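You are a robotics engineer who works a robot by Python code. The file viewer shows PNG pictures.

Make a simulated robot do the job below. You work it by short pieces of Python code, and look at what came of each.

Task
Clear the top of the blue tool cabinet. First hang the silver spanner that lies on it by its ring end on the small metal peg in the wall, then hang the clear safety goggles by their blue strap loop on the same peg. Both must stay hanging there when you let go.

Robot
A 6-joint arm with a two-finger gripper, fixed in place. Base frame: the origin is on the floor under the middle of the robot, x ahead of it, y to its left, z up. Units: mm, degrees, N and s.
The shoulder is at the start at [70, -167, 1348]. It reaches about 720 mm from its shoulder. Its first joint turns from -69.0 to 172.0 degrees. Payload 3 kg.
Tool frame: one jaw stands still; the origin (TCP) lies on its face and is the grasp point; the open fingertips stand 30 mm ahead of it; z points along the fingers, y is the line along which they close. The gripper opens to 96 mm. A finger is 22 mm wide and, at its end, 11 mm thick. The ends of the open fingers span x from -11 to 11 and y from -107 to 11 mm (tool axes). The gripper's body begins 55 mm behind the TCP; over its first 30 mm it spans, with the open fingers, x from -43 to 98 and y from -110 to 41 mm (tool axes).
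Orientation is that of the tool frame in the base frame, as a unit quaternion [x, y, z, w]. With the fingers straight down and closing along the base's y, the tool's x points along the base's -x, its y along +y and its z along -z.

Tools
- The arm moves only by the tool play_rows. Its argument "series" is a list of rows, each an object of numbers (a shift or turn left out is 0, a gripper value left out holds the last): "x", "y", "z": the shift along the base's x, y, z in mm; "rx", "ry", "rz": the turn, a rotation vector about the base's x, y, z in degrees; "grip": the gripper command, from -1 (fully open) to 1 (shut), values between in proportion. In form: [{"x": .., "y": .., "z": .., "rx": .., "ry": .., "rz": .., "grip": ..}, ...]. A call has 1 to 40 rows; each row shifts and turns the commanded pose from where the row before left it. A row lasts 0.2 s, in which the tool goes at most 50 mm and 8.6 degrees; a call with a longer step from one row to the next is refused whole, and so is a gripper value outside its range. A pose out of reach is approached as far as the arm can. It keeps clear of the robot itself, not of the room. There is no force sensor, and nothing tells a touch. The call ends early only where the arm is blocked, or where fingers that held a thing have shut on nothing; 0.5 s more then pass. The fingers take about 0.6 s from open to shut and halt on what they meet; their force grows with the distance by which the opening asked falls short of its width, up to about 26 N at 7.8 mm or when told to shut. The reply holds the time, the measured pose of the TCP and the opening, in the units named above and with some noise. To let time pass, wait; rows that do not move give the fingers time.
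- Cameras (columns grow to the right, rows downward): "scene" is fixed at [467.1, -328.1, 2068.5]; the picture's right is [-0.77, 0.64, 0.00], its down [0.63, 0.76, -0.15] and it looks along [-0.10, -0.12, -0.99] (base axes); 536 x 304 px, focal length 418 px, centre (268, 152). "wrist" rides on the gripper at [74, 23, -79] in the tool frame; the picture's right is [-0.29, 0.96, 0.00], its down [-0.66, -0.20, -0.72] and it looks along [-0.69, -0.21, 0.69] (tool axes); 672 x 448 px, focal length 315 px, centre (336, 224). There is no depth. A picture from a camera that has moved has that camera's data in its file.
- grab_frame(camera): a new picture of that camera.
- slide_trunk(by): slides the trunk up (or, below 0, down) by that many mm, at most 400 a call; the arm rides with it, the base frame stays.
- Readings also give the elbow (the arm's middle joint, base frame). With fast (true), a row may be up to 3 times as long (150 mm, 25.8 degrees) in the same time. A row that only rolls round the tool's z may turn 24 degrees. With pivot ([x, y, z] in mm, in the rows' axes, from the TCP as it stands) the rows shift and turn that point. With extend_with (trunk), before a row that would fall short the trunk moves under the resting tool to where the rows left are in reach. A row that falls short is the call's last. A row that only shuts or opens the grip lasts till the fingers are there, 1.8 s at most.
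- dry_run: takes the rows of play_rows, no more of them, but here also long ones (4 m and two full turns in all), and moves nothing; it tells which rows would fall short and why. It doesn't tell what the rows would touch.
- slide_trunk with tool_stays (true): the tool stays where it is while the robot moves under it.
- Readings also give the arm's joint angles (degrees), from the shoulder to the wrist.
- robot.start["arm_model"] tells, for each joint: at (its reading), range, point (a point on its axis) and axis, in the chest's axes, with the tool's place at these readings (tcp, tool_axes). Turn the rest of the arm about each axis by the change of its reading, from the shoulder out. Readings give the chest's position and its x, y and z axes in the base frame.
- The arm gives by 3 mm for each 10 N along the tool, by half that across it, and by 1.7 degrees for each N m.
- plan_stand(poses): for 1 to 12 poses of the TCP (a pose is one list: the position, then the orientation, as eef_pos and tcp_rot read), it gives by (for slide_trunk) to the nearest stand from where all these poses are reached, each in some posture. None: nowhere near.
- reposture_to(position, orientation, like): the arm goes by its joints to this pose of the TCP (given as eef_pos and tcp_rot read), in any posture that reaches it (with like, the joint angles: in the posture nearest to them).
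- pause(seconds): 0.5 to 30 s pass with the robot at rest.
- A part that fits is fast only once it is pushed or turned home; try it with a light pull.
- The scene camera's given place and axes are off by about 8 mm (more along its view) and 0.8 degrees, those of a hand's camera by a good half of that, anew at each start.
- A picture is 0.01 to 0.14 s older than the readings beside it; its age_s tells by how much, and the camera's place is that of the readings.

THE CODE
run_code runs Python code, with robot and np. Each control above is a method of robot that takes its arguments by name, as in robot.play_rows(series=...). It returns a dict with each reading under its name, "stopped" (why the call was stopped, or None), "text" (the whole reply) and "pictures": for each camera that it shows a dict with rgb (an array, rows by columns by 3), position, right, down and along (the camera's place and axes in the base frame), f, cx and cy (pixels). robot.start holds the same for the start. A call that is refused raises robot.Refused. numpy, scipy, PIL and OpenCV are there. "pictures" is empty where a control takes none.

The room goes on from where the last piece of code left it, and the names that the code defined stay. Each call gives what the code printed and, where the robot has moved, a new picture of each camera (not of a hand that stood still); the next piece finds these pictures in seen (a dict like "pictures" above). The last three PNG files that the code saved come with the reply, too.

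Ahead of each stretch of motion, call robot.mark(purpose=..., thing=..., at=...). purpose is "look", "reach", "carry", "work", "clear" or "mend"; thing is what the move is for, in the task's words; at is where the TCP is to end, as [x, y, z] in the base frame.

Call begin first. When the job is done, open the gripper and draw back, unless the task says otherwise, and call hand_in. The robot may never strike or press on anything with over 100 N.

Request:
begin()

```text
The code runs in /workdir/runs/start0.
t: 0.0
eef_pos: [356.1, -261.7, 1326.3]
tcp_rot: [-0.001, 1.0, 0.001, 0.0]
gripper_width: 96.0
joint angles: [-2.0, 140.3, 0.0, 102.6, -40.7, 78.4, -171.8]
elbow: [105.1, -337.7, 1547.8]
trunk travel left (down, up): [-926.0, 14.0]
chest position: [0.2, -4.0, 1347.6]
chest axes: [[1.0, 0.0, -0.0003], [0.0, 1.0, 0.0022], [0.0003, -0.0022, 1.0]]
at 0 s; pictures: scene, wrist
```

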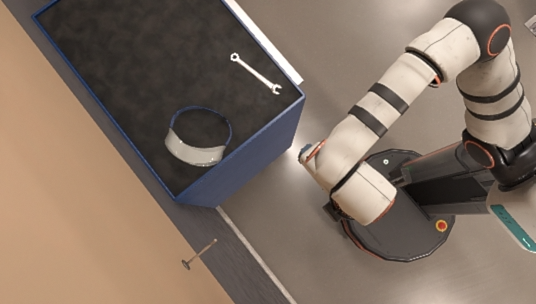

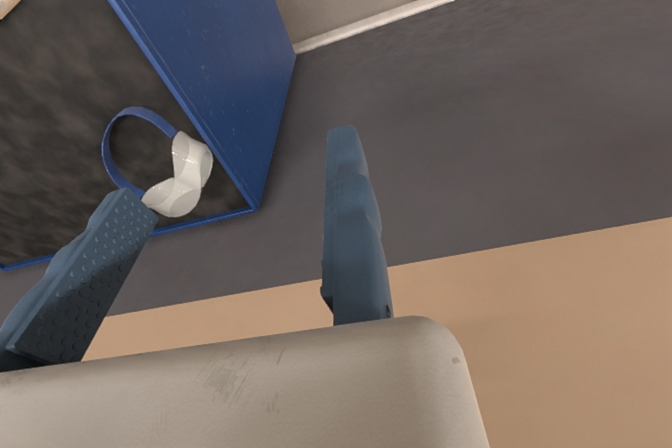

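```python
from PIL import Image
import cv2
s=robot.start
print({k:v for k,v in s.items() if k not in('pictures',)})
for k,p in s['pictures'].items():
    print(k,{a:b for a,b in p.items() if a!='rgb'})
sc=s['pictures']['scene']; w0=s['pictures']['wrist']
def crop(p,box,z,name):
    im=Image.fromarray(np.asarray(p['rgb']).astype(np.uint8)).crop(box)
    im=im.resize((im.width*z,im.height*z),Image.BICUBIC); im.save(name)
crop(sc,(0,0,536,304),3,'a.png')
crop(sc,(150,30,310,190),6,'b.png')
crop(sc,(160,220,240,290),12,'c.png')
```

```text
{'stopped': None, 'text': 't: 0.0\neef_pos: [356.1, -261.7, 1326.3]\ntcp_rot: [-0.001, 1.0, 0.001, 0.0]\ngripper_width: 96.0\njoint angles: [-2.0, 140.3, 0.0, 102.6, -40.7, 78.4, -171.8]\nelbow: [105.1, -337.7, 1547.8]\ntrunk travel left (down, up): [-926.0, 14.0]\nchest position: [0.2, -4.0, 1347.6]\nchest axes: [[1.0, 0.0, -0.0003], [0.0, 1.0, 0.0022], [0.0003, -0.0022, 1.0]]', 't': 0.0, 'eef_pos': [356.1, -261.7, 1326.3], 'tcp_rot': [-0.001, 1.0, 0.001, 0.0], 'gripper_width': 96.0, 'joint angles': [-2.0, 140.3, 0.0, 102.6, -40.7, 78.4, -171.8], 'elbow': [105.1, -337.7, 1547.8], 'trunk travel left (down, up)': [-926.0, 14.0], 'chest position': [0.2, -4.0, 1347.6], 'chest axes': [[1.0, 0.0, -0.0003], [0.0, 1.0, 0.0022], [0.0003, -0.0022, 1.0]], 'arm_model': {'at': [-1.96, 140.29, 0.0, 102.62, -40.74, 78.38, -171.8], 'range': [[-66.0, 170.0], [-23.0, 147.0], [0.0, 0.0], [2.0, 144.0], [-164.0, 164.0], [-115.0, 115.0], [-172.0, 172.0]], 'point': [[69.6, -99.6, 0.2], [69.6, -163.9, 0.4], [71.7, -214.1, 61.0], [104.0, -331.2, 201.7], [191.9, -336.7, 205.3], [356.1, -255.6, 169.3], [356.2, -255.8, 114.3]], 'axis': [[0.0, -1.0, 0.0022], [-0.9994, 0.0001, 0.0339], [0.0, 0.0, 0.0], [0.0216, 0.7707, 0.6368], [0.9696, 0.1391, -0.2013], [-0.1427, 0.9898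, -0.0033], [0.0006, -0.0032, -1.0]], 'slides': [False, False, False, False, False, False, False], 'tcp': [356.2, -256.2, -20.7], 'tool_axes': [[-1.0, -0.0002, -0.0006], [-0.0002, 1.0, -0.0032], [0.0006, -0.0032, -1.0]]}}
scene {'position': array([ 467.1, -328.1, 2068.5]), 'right': array([-0.7716,  0.6362,  0.    ]), 'down': array([ 0.6285,  0.7623, -0.1542]), 'along': array([-0.0981, -0.119 , -0.988 ]), 'f': 417.6, 'cx': 268.0, 'cy': 152.0, 'age_s': 0.141}
wrist {'position': array([ 283.4, -240.4, 1404.9]), 'right': array([0.294 , 0.9558, 0.0019]), 'down': array([ 0.6604, -0.2047,  0.7225]), 'along': array([ 0.691 , -0.2112, -0.6913]), 'f': 315.2, 'cx': 336.0, 'cy': 224.0, 'age_s': 0.123}
at 0 s; pictures: a.png, b.png, c.png
```

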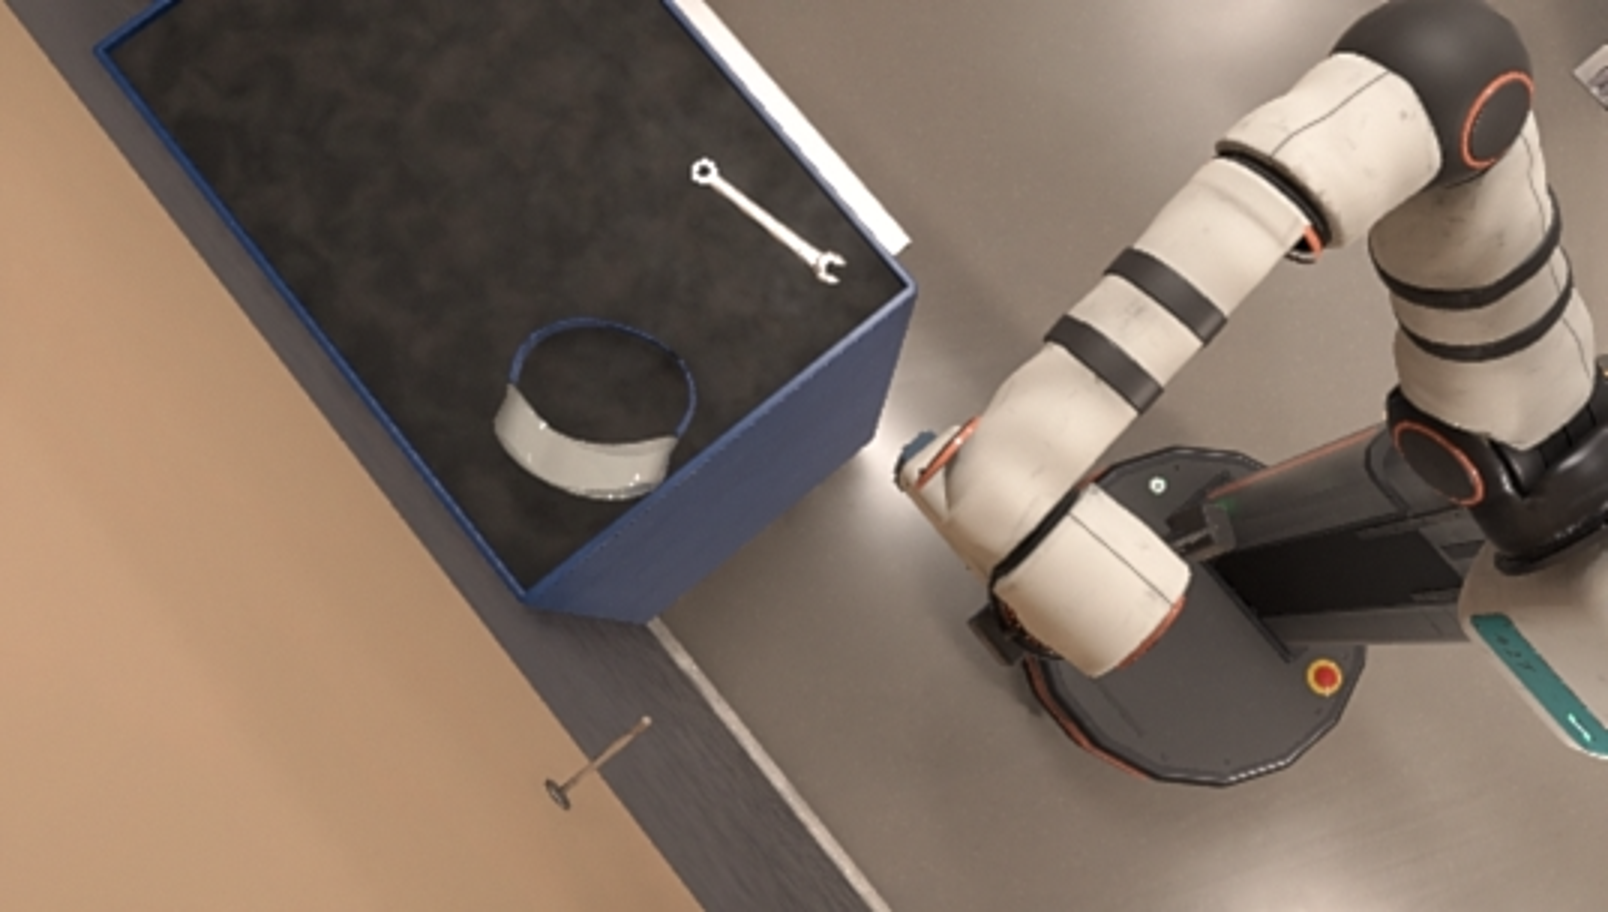

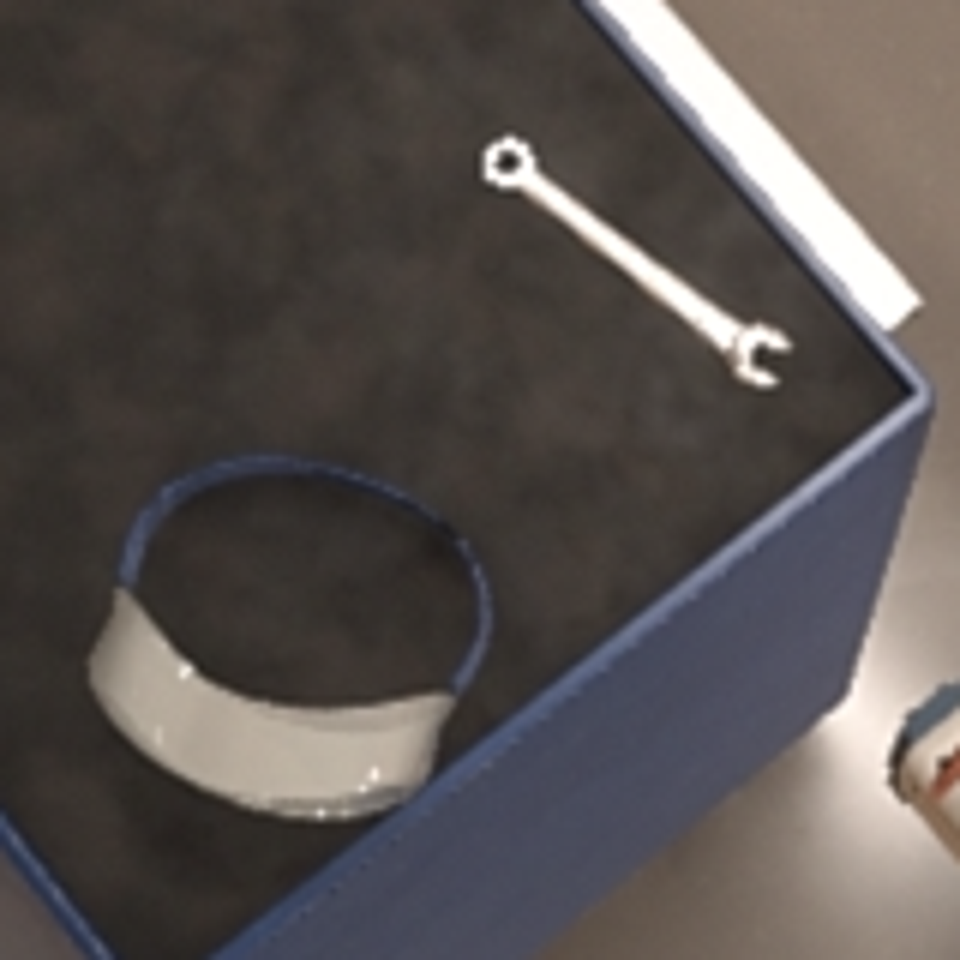

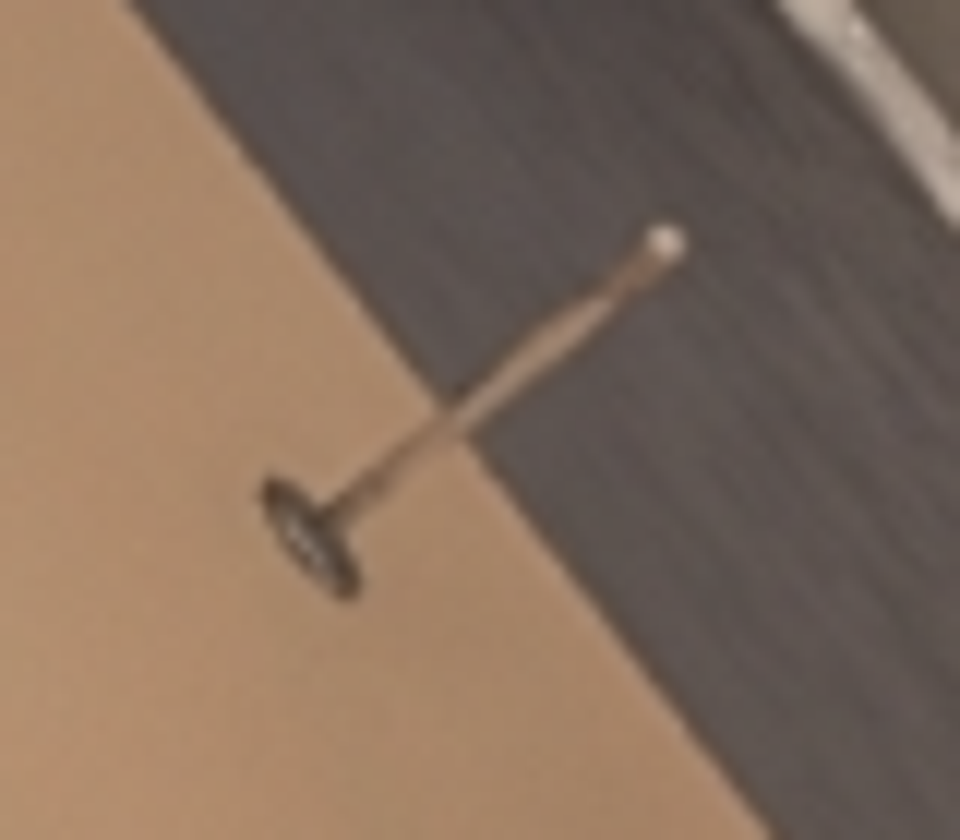

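```python
from scipy.spatial.transform import Rotation as R
np.set_printoptions(precision=2,suppress=True)
def ray(p,u,v):
    d=np.array(p['along'])+np.array(p['right'])*(u-p['cx'])/p['f']+np.array(p['down'])*(v-p['cy'])/p['f']
    return np.array(p['position'],float),d/np.linalg.norm(d)
def tri(*obs):
    A=np.zeros((3,3));b=np.zeros(3);L=[]
    for p,u,v in obs:
        o,d=ray(p,u,v);M=np.eye(3)-np.outer(d,d);A+=M;b+=M@o;L.append((o,M))
    x=np.linalg.solve(A,b)
    return x,[round(float(np.linalg.norm(M@(x-o))),1) for o,M in L]
def onp(p,u,v,ax,val):
    o,d=ray(p,u,v);return o+d*(val-o[ax])/d[ax]
def proj(p,X):
    d=np.array(X,float)-p['position'];z=d@p['along']
    return np.array([p['cx']+p['f']*(d@p['right'])/z,p['cy']+p['f']*(d@p['down'])/z]).T
print('top corner',tri((sc,175.5,200),(w0,256,210)))
print('far corner',tri((sc,32.5,16),(w0,0,269)))
print('bottom',tri((sc,216,208),(w0,296,54)))
for uv in [(216,208),(290,149),(219,207),(296,303),(290,303)]: print(uv,onp(sc,*uv,2,0))
for uv in [(296,46),(430,0),(450,0)]: print(uv,onp(w0,*uv,2,0))
print('strap ends',tri((sc,226,146),(w0,178,133)),tri((sc,170.5,128),(w0,142,197)))
crop(w0,(60,60,300,260),4,'a.png')
```

```text
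top corner (array([ 628.28, -509.83,  975.59]), [6.5, 6.5])
far corner (array([  627.49, -1175.7 ,   969.06]), [6.1, 6.1])
bottom (array([ 627.44, -505.52,  142.84]), [6.7, 6.7])
(216, 208) [ 635.8  -524.96    0.  ]
(290, 149) [ 166.82 -518.75    0.  ]
(219, 207) [ 621.4 -519.4    0. ]
(296, 303) [620.54  66.86   0.  ]
(290, 303) [642.51  48.75   0.  ]
(296, 46) [ 642.11 -517.53    0.  ]
(430, 0) [644.32  15.47   0.  ]
(450, 0) [666.12  86.26   0.  ]
strap ends (array([ 440.3 , -535.2 ,  991.69]), [7.1, 7.1]) (array([ 521.88, -663.51, 1001.21]), [6.1, 6.1])
at 0 s; pictures: a.png
```

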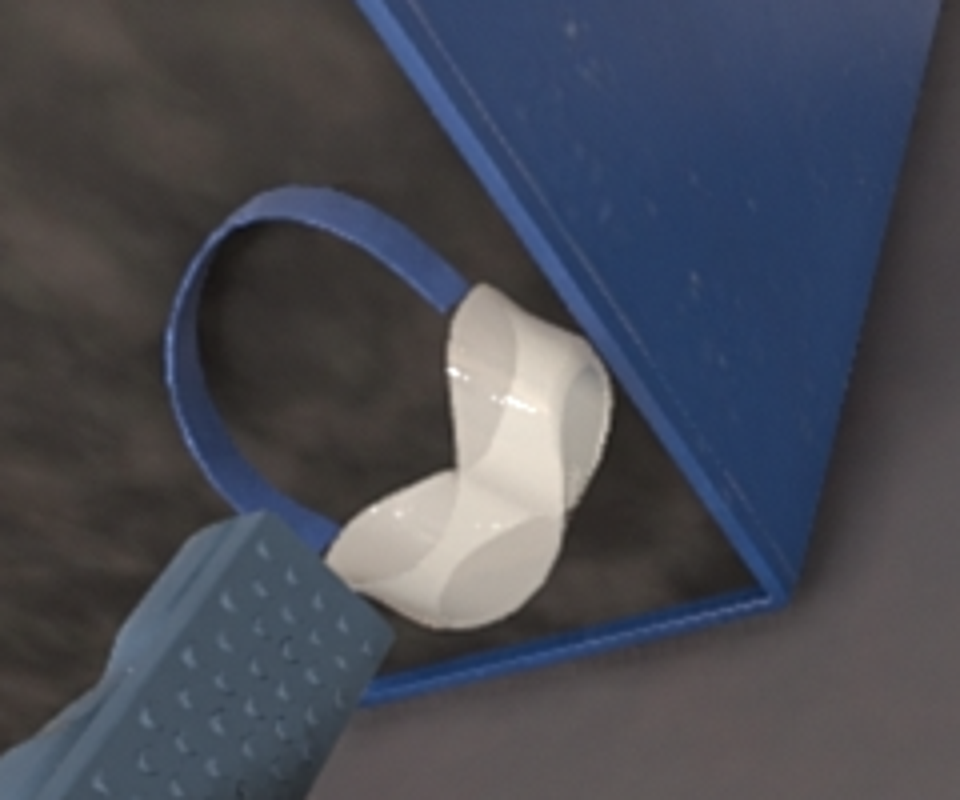

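```python
pegb=(160+308/12-.5,220+540/12-.5); pegt=(160+665/12-.5,220+241/12-.5)
for X in (635,645,655,665):
    b=onp(sc,*pegb,0,X); print(X,b,'tip same y',onp(sc,*pegt,1,b[1]),'tip same z',onp(sc,*pegt,2,b[2]))
ring=(150+509/6-.5,30+162/6-.5); jaw=(150+765/6-.5,30+355/6-.5)
for z in (955,965,975):
    a=onp(sc,*ring,2,z);b=onp(sc,*jaw,2,z);print(z,a,b,np.linalg.norm(a-b))
for uv in [(304,96),(175.5,200),(32.5,16),(222,0)]: print(onp(sc,*uv,2,972))
for uv in [(195,107),(220,113),(231,132),(226,146),(170.5,128),(176,113),(190,160),(165,141),(220,162)]: print('strap',uv,onp(sc,*uv,2,1000))
# dado line
for X in (635,645,655,665):
    print(X,onp(sc,3,0,0,X),onp(sc,233,303,0,X),onp(w0,671,219,0,X),onp(w0,103,316,0,X))
crop(sc,(220,40,300,110),12,'a.png')
crop(w0,(0,0,100,60),10,'b.png')
```

```text
635 [ 635.   -357.92 1297.72] tip same y [ 565.38 -357.92 1307.68] tip same z [ 566.66 -358.31 1297.72]
645 [ 645.   -359.7  1251.82] tip same y [ 571.23 -359.7  1262.36] tip same z [ 572.59 -360.11 1251.82]
655 [ 655.   -361.47 1205.91] tip same y [ 577.08 -361.47 1217.05] tip same z [ 578.52 -361.91 1205.91]
665 [ 665.   -363.25 1160.  ] tip same y [ 582.94 -363.25 1171.73] tip same z [ 584.45 -363.71 1160.  ]
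955 [ 257.17 -730.87  955.  ] [ 224.63 -583.09  955.  ] 151.31357503355528
965 [ 259.05 -727.25  965.  ] [ 226.81 -580.8   965.  ] 149.9546744944125
975 [ 260.94 -723.64  975.  ] [ 228.99 -578.51  975.  ] 148.5957739552696
[ 184.96 -516.7   972.  ]
[ 625.25 -515.95  972.  ]
[  621.85 -1177.02   972.  ]
[ 182.5  -877.07  972.  ]
strap (195, 107) [ 433.06 -671.69 1000.  ]
strap (220, 113) [ 392.35 -617.09 1000.  ]
strap (231, 132) [ 401.9  -558.97 1000.  ]
strap (226, 146) [ 435.1  -538.31 1000.  ]
strap (170.5, 128) [ 517.22 -667.86 1000.  ]
strap (176, 113) [ 481.58 -690.65 1000.  ]
strap (190, 160) [ 529.7 -568.8 1000. ]
strap (165, 141) [ 549.26 -649.54 1000.  ]
strap (220, 162) [ 473.18 -515.44 1000.  ]
635 [  635.   -1153.47  1107.29] [ 635.   -238.6  1164.37] [ 635.     45.66 1156.78] [ 635.   -756.11 1150.7 ]
645 [  645.   -1202.63  1050.05] [ 645.   -233.27 1110.52] [ 645.     53.79 1149.72] [ 645.   -770.78 1143.47]
655 [  655.   -1251.79   992.8 ] [ 655.   -227.94 1056.67] [ 655.     61.93 1142.67] [ 655.   -785.45 1136.24]
665 [  665.   -1300.95   935.55] [ 665.   -222.61 1002.82] [ 665.     70.07 1135.61] [ 665.   -800.11 1129.01]
at 0 s; pictures: a.png, b.png
```

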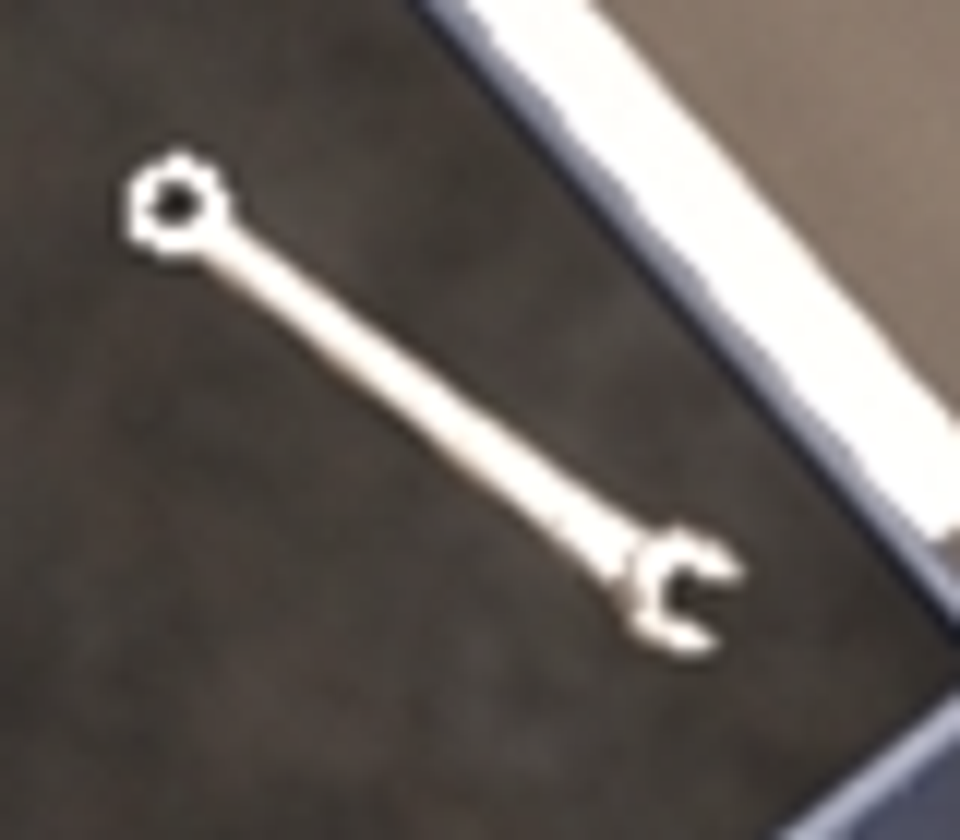

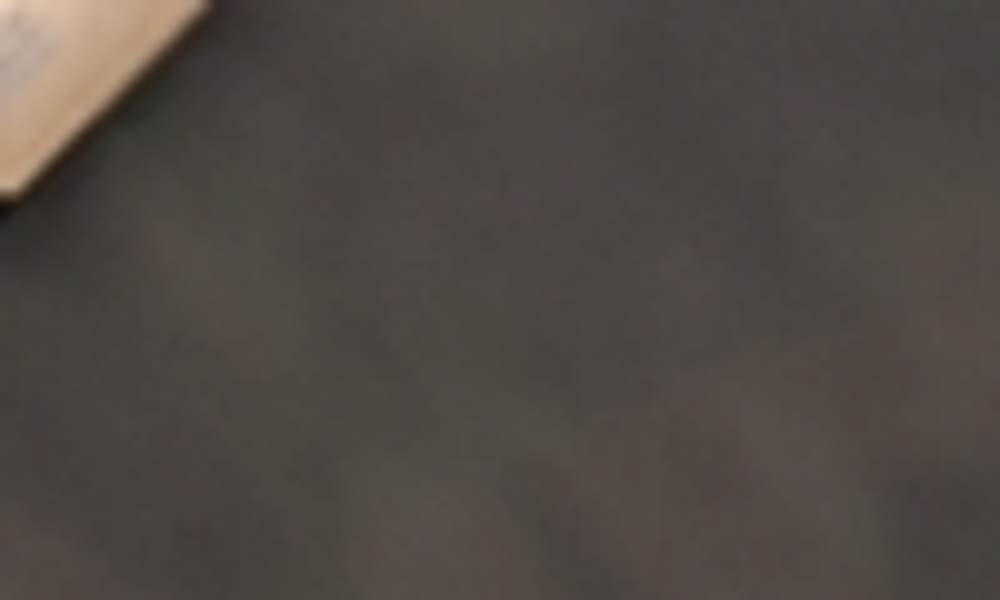

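```python
from scipy.optimize import least_squares
am=s['arm_model'];J=[0,1,3,4,5,6]
q0=np.array(am['at']);P=np.array(am['point']);AX=np.array(am['axis']);RG=np.array(am['range'])
def fk(q,chest=(0.2,-4.0,1347.6),allp=False):
    Rm=np.eye(3);t=np.zeros(3);pts=[]
    for j in J:
        a=AX[j]/np.linalg.norm(AX[j]);pts.append(Rm@P[j]+t+chest)
        Rj=R.from_rotvec(a*np.radians(q[j]-q0[j])).as_matrix()
        t=t+Rm@(P[j]-Rj@P[j]);Rm=Rm@Rj
    pos=Rm@np.array(am['tcp'])+t+chest;Ro=Rm@np.array(am['tool_axes']).T
    return (pos,Ro,np.array(pts)) if allp else (pos,Ro)
def ik(pos,Rm,qi,cz=1347.6):
    def f(x):
        q=np.zeros(7);q[J]=x;p,r=fk(q,(0.2,-4,cz))
        return np.r_[p-pos,300*R.from_matrix(r@Rm.T).as_rotvec()]
    r=least_squares(f,np.clip(np.array(qi,float)[J],RG[J,0]+1e-3,RG[J,1]-1e-3),bounds=(RG[J,0],RG[J,1]),max_nfev=80)
    q=np.zeros(7);q[J]=r.x;return q,np.linalg.norm(r.fun)
def allik(pos,Rm,cz=1347.6,n=25):
    rng=np.random.default_rng(0);out=[]
    for i in range(n):
        q,e=ik(pos,Rm,rng.uniform(RG[:,0],RG[:,1]),cz)
        if e<0.5 and not any(np.abs(q-o).max()<2 for o in out): out.append(q)
    return out
def frame(x,z):
    z=np.array(z,float);z/=np.linalg.norm(z);x=np.array(x,float);x-=z*(x@z);x/=np.linalg.norm(x)
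    return np.c_[x,np.cross(z,x),z]
def rot(ax,deg):
    ax=np.array(ax,float);return R.from_rotvec(ax/np.linalg.norm(ax)*np.radians(deg)).as_matrix()
rc=np.array([259,-725,967.]);u=np.array([0.215,-0.977,0])
for t in (5,8,12):
  Rg=frame(u,[0,0,-1])@rot([0,1,0],t)
  pg=rc-50*u-Rg[:,2]*27
  for cz in (1347,1280,1200,1150):
    print(t,cz,pg,allik(pg,Rg,cz,12))
Rh=frame([0,0,1],[1,0,0])
for cz in (1347,1280,1200,1150):
  for x in (480,600):
    print('hang',cz,x,allik(np.array([x,-360,1230.]),Rh,cz,14))
crop(w0,(260,260,420,360),6,'a.png')
```

```text
5 1347 [ 247.74 -673.85  993.9 ] []
5 1280 [ 247.74 -673.85  993.9 ] [array([  11.4 ,   72.51,    0.  ,   43.96,   66.91,  -81.66, -145.61]), array([  63.01,   62.08,    0.  ,    2.96,   22.78,  -75.7 , -165.65])]
5 1200 [ 247.74 -673.85  993.9 ] [array([  32.15,   81.15,    0.  ,   20.57, -123.84,   88.92,    9.59])]
5 1150 [ 247.74 -673.85  993.9 ] [array([  50.63,   81.84,    0.  ,   22.42, -140.71,   97.39,    8.04]), array([-30.76, 100.  ,   0.  ,  19.25, -58.62,  83.6 ,   9.19])]
8 1347 [ 247.44 -672.48  993.74] [array([  22.14,   61.6 ,    0.  ,   30.24,   52.39,  -72.  , -152.2 ]), array([  36.88,   59.15,    0.  ,   16.22,   42.  ,  -69.52, -159.4 ])]
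8 1280 [ 247.44 -672.48  993.74] [array([  11.68,   76.52,    0.  ,   21.49, -107.56,   74.35,   11.91]), array([ -20.57,   86.49,    0.  ,   55.7 ,   93.48,  -65.33, -136.76]), array([ -48.56,  101.44,    0.  ,   52.08,  125.65,  -52.8 , -143.87])]
8 1200 [ 247.44 -672.48  993.74] []
8 1150 [ 247.44 -672.48  993.74] []
12 1347 [ 247.04 -670.67  993.41] [array([  12.42,   68.82,    0.  ,   16.96, -110.92,   62.35,   10.35]), array([  -4.42,   68.9 ,    0.  ,   51.25,   67.6 ,  -64.55, -136.91])]
12 1280 [ 247.04 -670.67  993.41] [array([-27.04,  86.17,   0.  ,  34.18, -72.97,  60.99,  19.15])]
12 1200 [ 247.04 -670.67  993.41] []
12 1150 [ 247.04 -670.67  993.41] []
hang 1347 480 []
hang 1347 600 [array([ 17.35,  42.92,   0.  ,  78.22, -95.39,  11.79, -42.76]), array([  16.37,   31.87,    0.  ,   97.2 ,   22.61,  -22.81, -170.05])]
hang 1280 480 []
hang 1280 600 [array([  23.99,   51.59,    0.  ,   84.31, -116.78,   20.93,  -12.43]), array([  22.8 ,   35.62,    0.  ,  102.17,   24.22,  -33.43, -167.  ]), array([-39.53, 143.69,   0.  , 103.24, 150.86,  50.69, 170.04]), array([-41.12, 127.41,   0.  ,  84.98, -57.55, -38.22,   6.58])]
hang 1200 480 []
hang 1200 600 [array([  36.77,   53.29,    0.  ,   85.56, -121.55,   34.29,   -6.19]), array([  35.29,   36.85,    0.  ,  103.72,   28.35,  -46.91, -168.65]), array([-25.68, 143.56,   0.  , 103.12, 154.69,  36.98, 167.19]), array([-26.99, 127.18,   0.  ,  85.25, -61.11, -24.37,   9.34])]
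hang 1150 480 []
hang 1150 600 [array([  47.05,   51.17,    0.  ,   83.56, -123.65,   43.26,   -7.2 ]), array([  45.49,   35.17,    0.  ,  101.81,   29.92,  -55.48, -171.65]), array([-19.66, 145.7 ,   0.  , 100.42, 156.86,  28.83, 167.95]), array([-20.77, 131.02,   0.  ,  82.21, -68.8 , -16.66,  21.03])]
at 0 s; pictures: a.png
```

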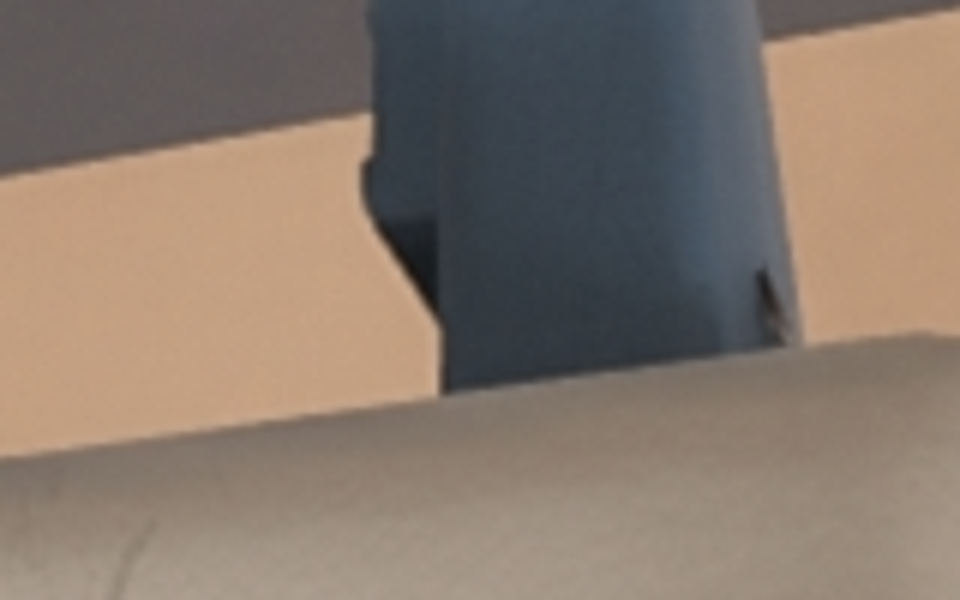

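```python
AXn=[AX[j]/(np.linalg.norm(AX[j])+1e-12) for j in range(7)]
def rodr(a,th):
    K=np.array([[0,-a[2],a[1]],[a[2],0,-a[0]],[-a[1],a[0],0]]);return np.eye(3)+np.sin(th)*K+(1-np.cos(th))*K@K
TA=R.from_matrix(np.array(am['tool_axes']).T).as_matrix()
def fkj(q,cz):
    ch=np.array([0.2,-4,cz]);Rm=np.eye(3);t=np.zeros(3);pts=[];axs=[]
    for j in J:
        pts.append(Rm@P[j]+t+ch);axs.append(Rm@AXn[j])
        Rj=rodr(AXn[j],np.radians(q[j]-q0[j]));t=t+Rm@(P[j]-Rj@P[j]);Rm=Rm@Rj
    pos=Rm@np.array(am['tcp'])+t+ch;pts=np.array(pts);axs=np.array(axs)
    return pos,Rm@TA,np.r_[np.cross(axs,pos-pts).T,300*axs.T],pts
def ik(pos,Rm,qi,cz=1347.6,clip=True,it=100):
    q=np.array(qi,float).copy()
    for i in range(it):
        p,r,Jm,_=fkj(q,cz);e=np.r_[pos-p,300*R.from_matrix(Rm@r.T).as_rotvec()];n=np.linalg.norm(e)
        if n<0.05:break
        d=np.degrees(np.linalg.solve(Jm.T@Jm+(1+n*2)*np.eye(6),Jm.T@e));d*=min(1,20/np.abs(d).max());q[J]+=d
        if clip:q=np.clip(q,RG[:,0],RG[:,1])
    return q,n
def allik(pos,Rm,cz=1347.6,n=40):
    rng=np.random.default_rng(0);out=[]
    for i in range(n):
        q,e=ik(pos,Rm,rng.uniform(RG[:,0],RG[:,1]),cz,False,60);q=(q+180)%360-180
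        if e<0.5 and (q>=RG[:,0]).all() and (q<=RG[:,1]).all() and not any(np.abs(q-o).max()<3 for o in out): out.append(q)
    return [list(np.round(o[J]).astype(int).tolist()) for o in sorted(out,key=lambda o:o[0])]
for t in (0,4,8):
  Rg=frame(u,[0,0,-1])@rot([0,1,0],t)
  pg=rc-50*u-Rg[:,2]*27
  for cz in (1347,1280,1200):
    print(t,cz,pg,allik(pg,Rg,cz))
for cz in (1347,1280,1200,1100):
  for x in (500,600):
    print('hang',cz,x,allik(np.array([x,-360,1230.]),Rh,cz))
```

```text
0 1347 [ 248.25 -676.15  994.  ] []
0 1280 [ 248.25 -676.15  994.  ] []
0 1200 [ 248.25 -676.15  994.  ] []
4 1347 [ 247.85 -674.31  993.93] []
4 1280 [ 247.85 -674.31  993.93] [[22, 69, 37, 58, -85, -150], [55, 63, 11, 30, -80, -164]]
4 1200 [ 247.85 -674.31  993.93] [[-55, 100, 19, -36, 77, 6], [-6, 90, 51, 92, -82, -142], [44, 79, 17, -135, 90, 7]]
8 1347 [ 247.44 -672.48  993.74] [[22, 62, 30, 52, -72, -152], [37, 59, 16, 42, -70, -159]]
8 1280 [ 247.44 -672.48  993.74] [[-49, 101, 52, 126, -53, -144], [-21, 86, 56, 93, -65, -137], [12, 77, 21, -108, 74, 12]]
8 1200 [ 247.44 -672.48  993.74] []
hang 1347 500 []
hang 1347 600 [[-56, 132, 81, -54, -50, 9], [16, 32, 97, 23, -23, -170], [17, 43, 78, -95, 12, -43]]
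hang 1280 500 []
hang 1280 600 [[-41, 127, 85, -58, -38, 7], [-40, 144, 103, 151, 51, 170], [23, 36, 102, 24, -33, -167], [24, 52, 84, -117, 21, -12]]
hang 1200 500 []
hang 1200 600 [[-27, 127, 85, -61, -24, 9], [-26, 144, 103, 155, 37, 167], [35, 37, 104, 28, -47, -169], [37, 53, 86, -122, 34, -6]]
hang 1100 500 []
hang 1100 600 [[-17, 139, 77, -92, -11, 52], [58, 48, 80, -127, 52, -10]]
at 0 s; pictures: none, as the robot has not moved
```

```python
def q7(a):
    q=np.zeros(7);q[J]=a;return q
def cond(a,cz):
    Jm=fkj(q7(a),cz)[2];return int(np.sign(np.linalg.det(Jm))*np.linalg.svd(Jm)[1][-1])
def show(lbl,p,Rm,cz,n=30): print(lbl,cz,[(a,cond(a,cz)) for a in allik(np.array(p,float),Rm,cz,n)])
print(cond(q0[J],1347))
for t in (6,10,15):
  Rg=frame(u,[0,0,-1])@rot([0,1,0],t)
  pg=rc-50*u-Rg[:,2]*27
  for cz in (1347,1300,1100,1050):
    show(f'g{t}',pg,Rg,cz); show(f'   up',pg+[0,0,70],Rg,cz)
for cz in (1360,1100,1050,1000):
  for x in (500,540,600):
    show(f'hang{x}',[x,-360,1215.],Rh,cz)
```

```text
-99
g6 1347 []
   up 1347 [([1, 77, 49, 76, -77, -141], -10), ([29, 74, 13, -123, 77, 7], 10)]
g6 1300 [([11, 70, 43, 65, -79, -146], -12), ([58, 61, 4, 27, -73, -165], 15)]
   up 1300 [([-50, 97, 25, -42, 69, 10], -11), ([20, 80, 22, -113, 83, 11], 12)]
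g6 1100 [([-25, 104, 16, -63, 89, 8], -11), ([6, 97, 52, 88, -95, -141], 8), ([59, 72, 42, 31, -111, -156], -6), ([72, 80, 25, -162, 105, 5], 13)]
   up 1100 []
g6 1050 [([-17, 113, 38, 114, -91, -149], 10), ([113, 72, 17, 157, 106, -2], 4), ([122, 71, 11, 148, 103, -2], -3)]
   up 1050 []
g10 1347 [([6, 66, 44, 62, -69, -143], -17)]
   up 1347 [([-54, 95, 33, -42, 57, 13], -13), ([-5, 80, 29, -93, 70, 16], 13)]
g10 1300 [([-23, 85, 58, 91, -61, -134], -7), ([4, 76, 24, -103, 69, 14], 16)]
   up 1300 []
g10 1100 [([19, 94, 31, -107, 94, 16], -2), ([31, 91, 33, -119, 97, 15], 3)]
   up 1100 [([-18, 110, 14, -69, 94, 8], -12), ([3, 107, 51, 95, -96, -141], 17), ([96, 62, 27, -8, -110, -169], -11)]
g10 1050 [([-9, 107, 21, -78, 92, 12], -16), ([14, 99, 56, 83, -99, -139], 13), ([76, 68, 41, 12, -115, -162], -11)]
   up 1050 []
g15 1347 [([-17, 74, 59, 73, -57, -129], -19), ([-2, 71, 27, -102, 58, 18], 24)]
   up 1347 []
g15 1300 []
   up 1300 []
g15 1100 []
   up 1100 [([13, 104, 33, -99, 95, 18], -18), ([48, 82, 60, 45, -114, -146], 0), ([68, 84, 41, -155, 111, 10], 18)]
g15 1050 [([38, 94, 39, -124, 101, 17], 0)]
   up 1050 [([-10, 114, 17, -75, 95, 9], -17), ([6, 112, 53, 94, -96, -140], 23), ([107, 58, 26, -21, -110, -171], -16)]
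hang500 1360 [([-34, 90, 100, -76, -35, -17], 7), ([-29, 84, 99, -79, -30, -19], -6)]
hang540 1360 [([-52, 117, 92, -61, -53, -2], 66), ([-49, 133, 112, 143, 66, 163], -56), ([-3, 60, 91, -104, -3, -16], -11), ([-3, 46, 94, -49, -3, -85], 8), ([-3, 42, 102, -11, -10, -127], -16)]
hang600 1360 [([-62, 134, 78, -52, -54, 11], 89), ([16, 37, 75, -78, 10, -66], 23)]
hang500 1100 []
hang540 1100 [([3, 102, 110, 9, -19, -87], 19), ([39, 53, 115, 37, -57, -156], -45), ([41, 69, 95, -116, 43, 7], 54)]
hang600 1100 [([-18, 136, 79, -83, -12, 41], 20), ([55, 49, 81, -126, 49, -9], 82)]
hang500 1050 [([22, 108, 97, -89, 21, 19], -37), ([27, 90, 120, 45, -39, -128], 17), ([42, 67, 120, 46, -59, -147], -18), ([47, 77, 98, -110, 50, 10], 34)]
hang540 1050 [([3, 140, 96, -155, 4, 116], 2), ([3, 141, 97, -160, 5, 120], -1), ([3, 121, 90, -59, 3, 0], -15), ([4, 114, 105, 15, -14, -81], 24), ([55, 43, 110, 37, -71, -166], -64), ([57, 59, 90, -121, 57, 0], 74)]
hang600 1050 [([-15, 146, 74, -114, -9, 81], 25), ([67, 44, 76, -130, 57, -12], 92)]
hang500 1000 [([16, 120, 91, -62, 15, 2], -36), ([19, 114, 113, 50, -22, -112], 43), ([65, 45, 111, 41, -81, -165], -56), ([68, 60, 91, -120, 68, 1], 68)]
hang540 1000 [([2, 126, 88, -27, 4, -27], -19), ([4, 124, 99, 23, -8, -78], 22), ([72, 51, 83, -127, 68, -6], 87)]
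hang600 1000 [([79, 40, 68, -135, 63, -16], 92)]
at 0 s; pictures: none, as the robot has not moved
```

```python
for t in (5,6,7,8):
  Rg=frame(u,[0,0,-1])@rot([0,1,0],t)
  pg=rc-50*u-Rg[:,2]*27+Rg[:,1]*8
  for cz in (1250,1200,1170,1140,1110):
    q,e=ik(pg,Rg,q7([50,72,22,-140,95,6]),cz);print(t,cz,q[J].round(),round(e,1),cond(q[J],cz))
Rg=frame(u,[0,0,-1])@rot([0,1,0],6)
pg=rc-50*u-Rg[:,2]*27+Rg[:,1]*8
pa=pg+[0,0,190]
qa,e=ik(pa,Rg,q7([50,72,22,-140,95,6]),1347.6);print(pa,qa,e)
for a in np.linspace(0,1,11):
    p,r,_,pts=fkj(q0+(qa-q0)*a,1347.6);print(p,r[:,2],'elbow',pts[2])
print(robot.plan_stand(poses=[list(pa)+list(R.from_matrix(Rg).as_quat())])['text'])
```

```text
5 1250 [  27.   78.   15. -120.   81.    7.] 0.0 10
5 1200 [  25.   83.   21. -117.   88.   10.] 0.0 9
5 1170 [  35.   84.   22. -125.   93.    9.] 0.0 9
5 1140 [  51.   83.   23. -141.   99.    7.] 0.0 10
5 1110 [  71.   81.   23. -161.  104.    4.] 0.0 12
6 1250 [  16.   79.   20. -109.   80.   10.] 0.0 11
6 1200 [  10.   86.   24. -102.   85.   12.] 0.0 6
6 1170 [  19.   87.   25. -110.   90.   12.] 0.0 5
6 1140 [  40.   86.   25. -129.   97.   10.] 0.0 9
6 1110 [  62.   83.   26. -151.  103.    6.] 0.0 12
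7 1250 [   5.   81.   24. -100.   77.   12.] 0.0 10
7 1200 [-13.  91.  26. -79.  79.  14.] 3.7 -2
7 1170 [ -3.  92.  26. -88.  84.  14.] 4.3 -2
7 1140 [  20.   90.   27. -110.   92.   13.] 0.0 2
7 1110 [  52.   85.   28. -141.  102.    9.] 0.0 11
8 1250 [ -8.  84.  27. -88.  74.  14.] 0.0 6
8 1200 [  5.  86.  27. -98.  82.  15.] 10.6 5
8 1170 [  13.   88.   28. -104.   87.   15.] 11.0 4
8 1140 [  6.  94.  27. -95.  88.  15.] 6.7 -3
8 1110 [  40.   88.   29. -129.   99.   12.] 0.0 7
[ 239.83 -675.11 1183.85] [  26.81   86.74    0.     24.89 -116.94   92.51   11.25] 0.0020585282841166807
[ 356.4 -260.2 1326.9] [ 0. -0. -1.] elbow [ 104.2 -335.2 1549.3]
[ 379.7  -309.84 1350.98] [ 0.14 -0.05 -0.99] elbow [  94.34 -353.35 1534.28]
[ 393.08 -364.48 1371.91] [ 0.25 -0.1  -0.96] elbow [  86.18 -369.88 1517.2 ]
[ 396.08 -422.32 1386.41] [ 0.32 -0.16 -0.93] elbow [  79.97 -384.65 1498.36]
[ 389.16 -480.84 1391.55] [ 0.36 -0.22 -0.91] elbow [  75.9  -397.53 1478.1 ]
[ 373.59 -537.03 1385.11] [ 0.36 -0.27 -0.9 ] elbow [  74.13 -408.41 1456.77]
[ 351.3  -587.56 1365.95] [ 0.33 -0.29 -0.9 ] elbow [  74.75 -417.18 1434.77]
[ 324.56 -629.14 1334.2 ] [ 0.27 -0.29 -0.92] elbow [  77.79 -423.78 1412.46]
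[ 295.74 -658.89 1291.33] [ 0.2  -0.26 -0.94] elbow [  83.25 -428.14 1390.26]
[ 266.95 -674.61 1240.02] [ 0.12 -0.2  -0.97] elbow [  91.06 -430.23 1368.55]
[ 239.83 -675.11 1183.85] [ 0.02 -0.1  -0.99] elbow [ 101.1  -430.03 1347.71]
by: None
at 0 s; pictures: scene, wrist
```

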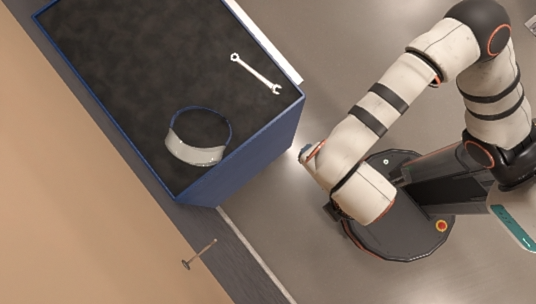

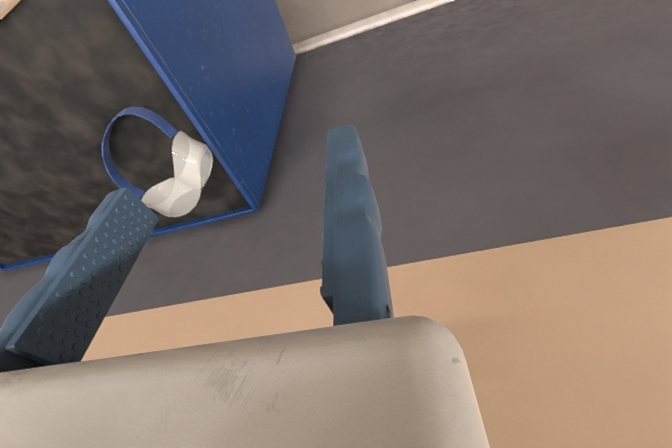

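```python
def pose(p,Rm): return [float(v) for v in list(p)+list(R.from_matrix(Rm).as_quat())]
def stand(*ps): return robot.plan_stand(poses=[pose(p,r) for p,r in ps])['by']
for L in (50,80):
  for t in (0,3,6,9,12,15,20,30):
    Rg=frame(u,[0,0,-1])@rot([0,1,0],t);pg=rc-L*u-Rg[:,2]*27+Rg[:,1]*8
    Rg2=Rg@rot([0,0,1],180);pg2=rc-L*u-Rg2[:,2]*27+Rg2[:,1]*8
    print(L,t,stand((pg,Rg)),stand((pg2,Rg2)))
Rg=frame(u,[0,0,-1])@rot([0,1,0],6)
rv=np.degrees(R.from_matrix(Rg@(rot([0,0,1],-150)@TA).T).as_rotvec())
d=pa-np.array(s['eef_pos'])
print(robot.dry_run(series=[dict(rz=-150),dict(x=d[0],y=d[1],z=d[2],rx=rv[0],ry=rv[1],rz=rv[2])]))
```

```text
50 0 None None
50 3 None None
50 6 None None
50 9 -100.0 -100.0
50 12 -300.0 None
50 15 None -300.0
50 20 0.0 0.0
50 30 -400.0 0.0
80 0 None None
80 3 None None
80 6 -300.0 -300.0
80 9 0.0 0.0
80 12 0.0 0.0
80 15 -400.0 0.0
80 20 -400.0 -400.0
80 30 -500.0 -500.0
{'stopped': None, 'text': 'would fall short: row 2 (row 2: joint 5 at its end (1 is at the shoulder); short by 330.0 mm and 79.0 degrees; another posture of the arm reaches the last pose; with extend_with the robot looks for a place from which the rows are in reach)', 'would fall short': 'row 2 (row 2: joint 5 at its end (1 is at the shoulder); short by 330.0 mm and 79.0 degrees; another posture of the arm reaches the last pose; with extend_with the robot looks for a place from which the rows are in reach)', 'pictures': {}}
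at 0 s; pictures: scene, wrist
```

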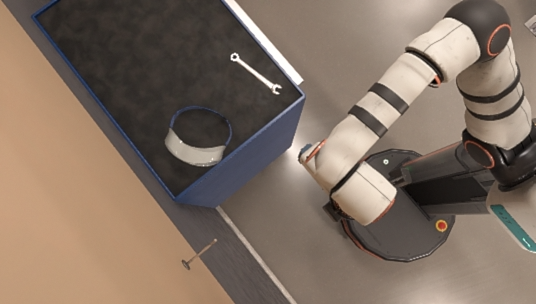

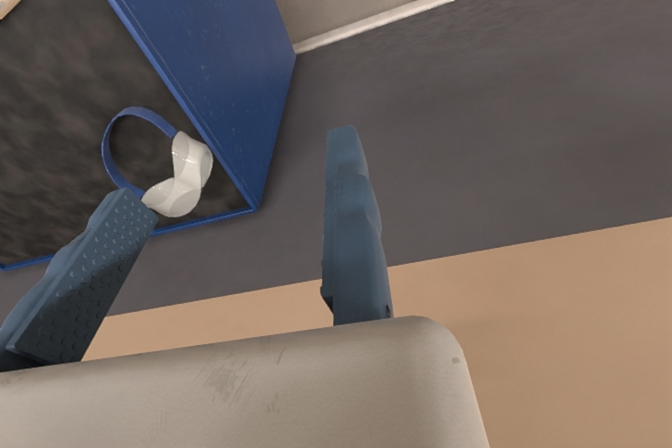

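```python
for t in (7,8,9,10,12):
  Rg=frame(u,[0,0,-1])@rot([0,1,0],t)
  pg=rc-50*u-Rg[:,2]*27+Rg[:,1]*8
  for cz in (1290,1260,1110,1095,1080,1065):
    q,e=ik(pg,Rg,q7([60,72,25,-150,100,6]),cz)
    es=[round(ik(pg+dd,Rg,q,cz)[1],1) for dd in np.r_[np.eye(3),-np.eye(3)]*10]
    print(t,cz,q[J].round(),round(e,1),cond(q[J],cz),np.array(es))
```

```text
7 1290 [  19.   75.   16. -113.   74.    8.] 0.0 12 [ 0.   0.   0.   0.  18.4  0. ]
7 1260 [   8.   80.   22. -103.   77.   11.] 0.0 11 [0.  1.6 0.  0.  0.  0. ]
7 1110 [  52.   85.   28. -141.  102.    9.] 0.0 11 [0.  5.4 0.  0.  9.5 0. ]
7 1095 [  64.   83.   28. -153.  105.    6.] 0.0 13 [ 0.   0.   0.   0.  53.4  0. ]
7 1080 [  76.   81.   28. -164.  108.    4.] 5.6 15 [43.2  0.  43.3  0.  88.1  0. ]
7 1065 [  84.   79.   29. -164.  110.    2.] 59.0 16 [ 84.    0.   87.1  29.6 119.6  25.8]
8 1290 [  10.   76.   20. -106.   73.   10.] 0.0 14 [ 0.   0.   0.   0.  34.8  0. ]
8 1260 [ -2.  82.  26. -94.  74.  14.] 0.0 10 [0.  9.2 0.  2.1 0.  0. ]
8 1110 [  40.   88.   29. -129.   99.   12.] 0.0 7 [ 0.  13.1  0.   6.2  0.   0. ]
8 1095 [  56.   85.   30. -144.  104.    9.] 0.0 12 [ 0.   4.7  0.   0.  12.2  0. ]
8 1080 [  68.   83.   30. -157.  107.    6.] 0.0 15 [ 5.   0.   5.4  0.  59.4  0. ]
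8 1065 [  79.   80.   30. -164.  110.    3.] 26.4 16 [57.   0.  60.9  0.  96.7  0. ]
9 1290 [  2.  77.  24. -99.  71.  13.] 0.0 14 [0. 0. 0. 0. 0. 0.]
9 1260 [-16.  85.  29. -80.  69.  15.] 0.0 4 [ 0.  13.8  3.3  9.3  0.   0. ]
9 1110 [  18.   94.   29. -106.   93.   15.] 2.9 -2 [ 0.  15.9  0.  12.3  0.   7.6]
9 1095 [  45.   88.   31. -133.  102.   12.] 0.0 8 [ 0.  13.1  0.   6.   0.   0.4]
9 1080 [  60.   85.   32. -148.  106.    8.] 0.0 13 [ 0.   2.3  0.   0.  23.5  0. ]
9 1065 [  73.   82.   32. -161.  109.    5.] 0.0 16 [25.3  0.  30.2  0.  70.6  0. ]
10 1290 [ -6.  79.  27. -92.  68.  15.] 0.0 14 [0. 2. 0. 0. 0. 0.]
10 1260 [-19.  86.  31. -78.  68.  17.] 5.1 4 [ 0.  17.2 10.1 13.7  0.   0. ]
10 1110 [  13.   96.   30. -101.   91.   16.] 11.2 -5 [ 0.  22.3  5.5 18.   0.  13.6]
10 1095 [  23.   94.   31. -110.   95.   15.] 2.5 -2 [ 0.  15.5  0.  12.7  0.   8.4]
10 1080 [  51.   87.   33. -139.  104.   11.] 0.0 10 [ 0.  10.5  0.   3.9  0.   0. ]
10 1065 [  66.   84.   34. -154.  108.    7.] 0.0 15 [ 0.   0.   0.   0.  39.8  0. ]
12 1290 [-26.  84.  33. -74.  60.  18.] 0.0 5 [ 0.  13.5  5.7  9.6  0.   0. ]
12 1260 [-15.  84.  32. -84.  67.  20.] 16.0 7 [ 7.  26.  18.8 22.4  1.3 12.6]
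12 1110 [  17.   95.   33. -106.   92.   18.] 19.7 -4 [12.9 29.5 17.9 25.6  8.5 19. ]
12 1095 [  22.   95.   34. -110.   95.   18.] 15.3 -3 [ 6.2 25.1 12.4 21.8  0.3 15.6]
12 1080 [  22.   96.   33. -109.   95.   17.] 8.6 -5 [ 0.  21.5  0.6 17.6  0.  14.1]
12 1065 [  47.   90.   36. -134.  104.   13.] 0.0 7 [ 0.  13.9  0.   8.7  0.   4.7]
at 0 s; pictures: none, as the robot has not moved
```

```python
Rg=frame(u,[0,0,-1])@rot([0,1,0],8)
pg=rc-50*u-Rg[:,2]*27+Rg[:,1]*10
pa=pg+[0,0,255]
qa,e=ik(pa,Rg,q7([56,84,30,-144,104,9]),1347.6);print(pa,qa,e)
def st(r):
    global cur;cur=r
    print({k:r.get(k) for k in('stopped','t','eef_pos','tcp_rot','gripper_width','joint angles','chest position')})
robot.mark(purpose='reach',thing='silver spanner',at=[float(v) for v in pg])
pp=pose(pa,Rg)
r=robot.reposture_to(position=pp[:3],orientation=pp[3:],like=[float(v) for v in qa]);st(r)
```

```text
[ 237.68 -674.63 1248.74] [  56.69   85.18    0.     29.95 -145.01  104.37    8.41] 0.004424481259950843
{'stopped': None, 't': 3.5, 'eef_pos': [239.9, -678.0, 1248.3], 'tcp_rot': [0.778, -0.624, 0.055, 0.045], 'gripper_width': 96.0, 'joint angles': [56.4, 85.3, 0.0, 30.7, -144.8, 104.5, 8.7], 'chest position': [0.4, -4.8, 1349.0]}
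at 3 s; pictures: scene, wrist
```

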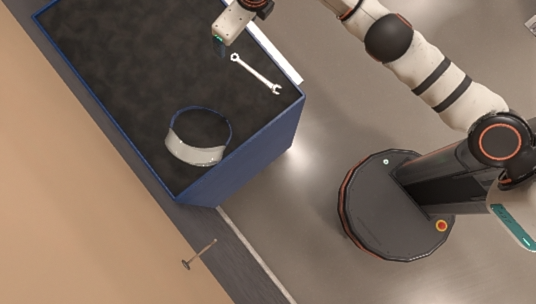

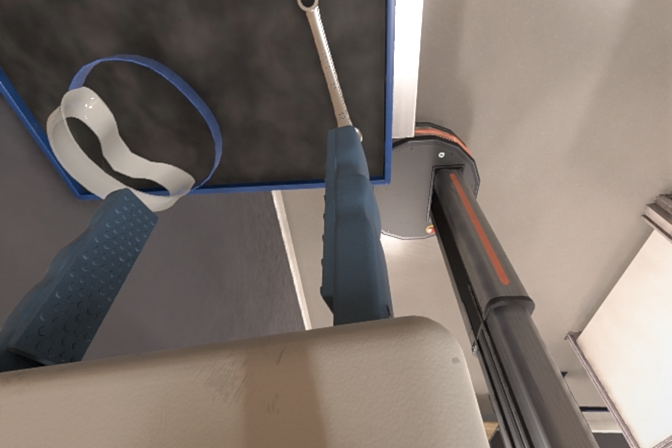

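```python
w1=seen['wrist'];sc1=seen['scene'];r1=cur
print({a:b for a,b in w1.items() if a!='rgb'})
from PIL import ImageDraw
def sheet(items,name,h=15,z=12,cols=3):
    n=len(items);W=2*h*z;S=Image.new('RGB',(cols*(W+4),((n+cols-1)//cols)*(W+4)))
    for i,(p,uu,vv) in enumerate(items):
        M=np.array([[z,0,W/2-z*uu],[0,z,W/2-z*vv]],float)
        im=Image.fromarray(cv2.warpAffine(np.asarray(p['rgb']).astype(np.uint8),M,(W,W),flags=cv2.INTER_CUBIC));d=ImageDraw.Draw(im)
        for k in range(-(h//5)*5,h+1,5):
            for l in range(-(h//5)*5,h+1,5):
                x,y=W/2+k*z,W/2+l*z;d.ellipse((x-1,y-1,x+1,y+1),fill=(255,0,0) if k==l==0 else (0,255,0))
        d.text((3,3),f'{uu:.1f},{vv:.1f}',fill=(255,255,0));S.paste(im,((i%cols)*(W+4),(i//cols)*(W+4)))
    S.save(name)
sheet([(w0,256,210),(w1,79,197),(sc1,175.5,200),(w1,389,182),(sc1,304,96),(w1,308,3)],'a.png')
crop(w1,(260,0,420,200),5,'b.png')
print(tri((w0,256,210),(w1,79,197)),tri((w1,389,182),(sc1,304,96)),tri((w1,308,1),(sc1,*ring)))
g=robot.grab_frame(camera='wrist');print({k:v for k,v in g.items() if k!='pictures'});print({a:b for a,b in g['pictures']['wrist'].items() if a!='rgb'})
```

```text
{'position': array([ 228.5, -743.3, 1337.3]), 'right': array([-1.  ,  0.08, -0.04]), 'down': array([0.04, 0.78, 0.62]), 'along': array([ 0.08,  0.62, -0.78]), 'f': 315.2, 'cx': 336.0, 'cy': 224.0, 'age_s': 0.118}
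(array([ 645.78, -514.58,  959.48]), [0.9, 0.9]) (array([ 186.42, -518.19,  965.93]), [3.0, 3.0]) (array([ 266.21, -723.88,  982.69]), [4.9, 4.9])
{'stopped': None, 'text': 'taken', 'taken': ''}
{'position': array([ 228.5, -743.3, 1337.3]), 'right': array([-1.  ,  0.08, -0.04]), 'down': array([0.04, 0.78, 0.62]), 'along': array([ 0.08,  0.62, -0.78]), 'f': 315.2, 'cx': 336.0, 'cy': 224.0, 'age_s': 0.118}
at 3 s; pictures: a.png, b.png
```

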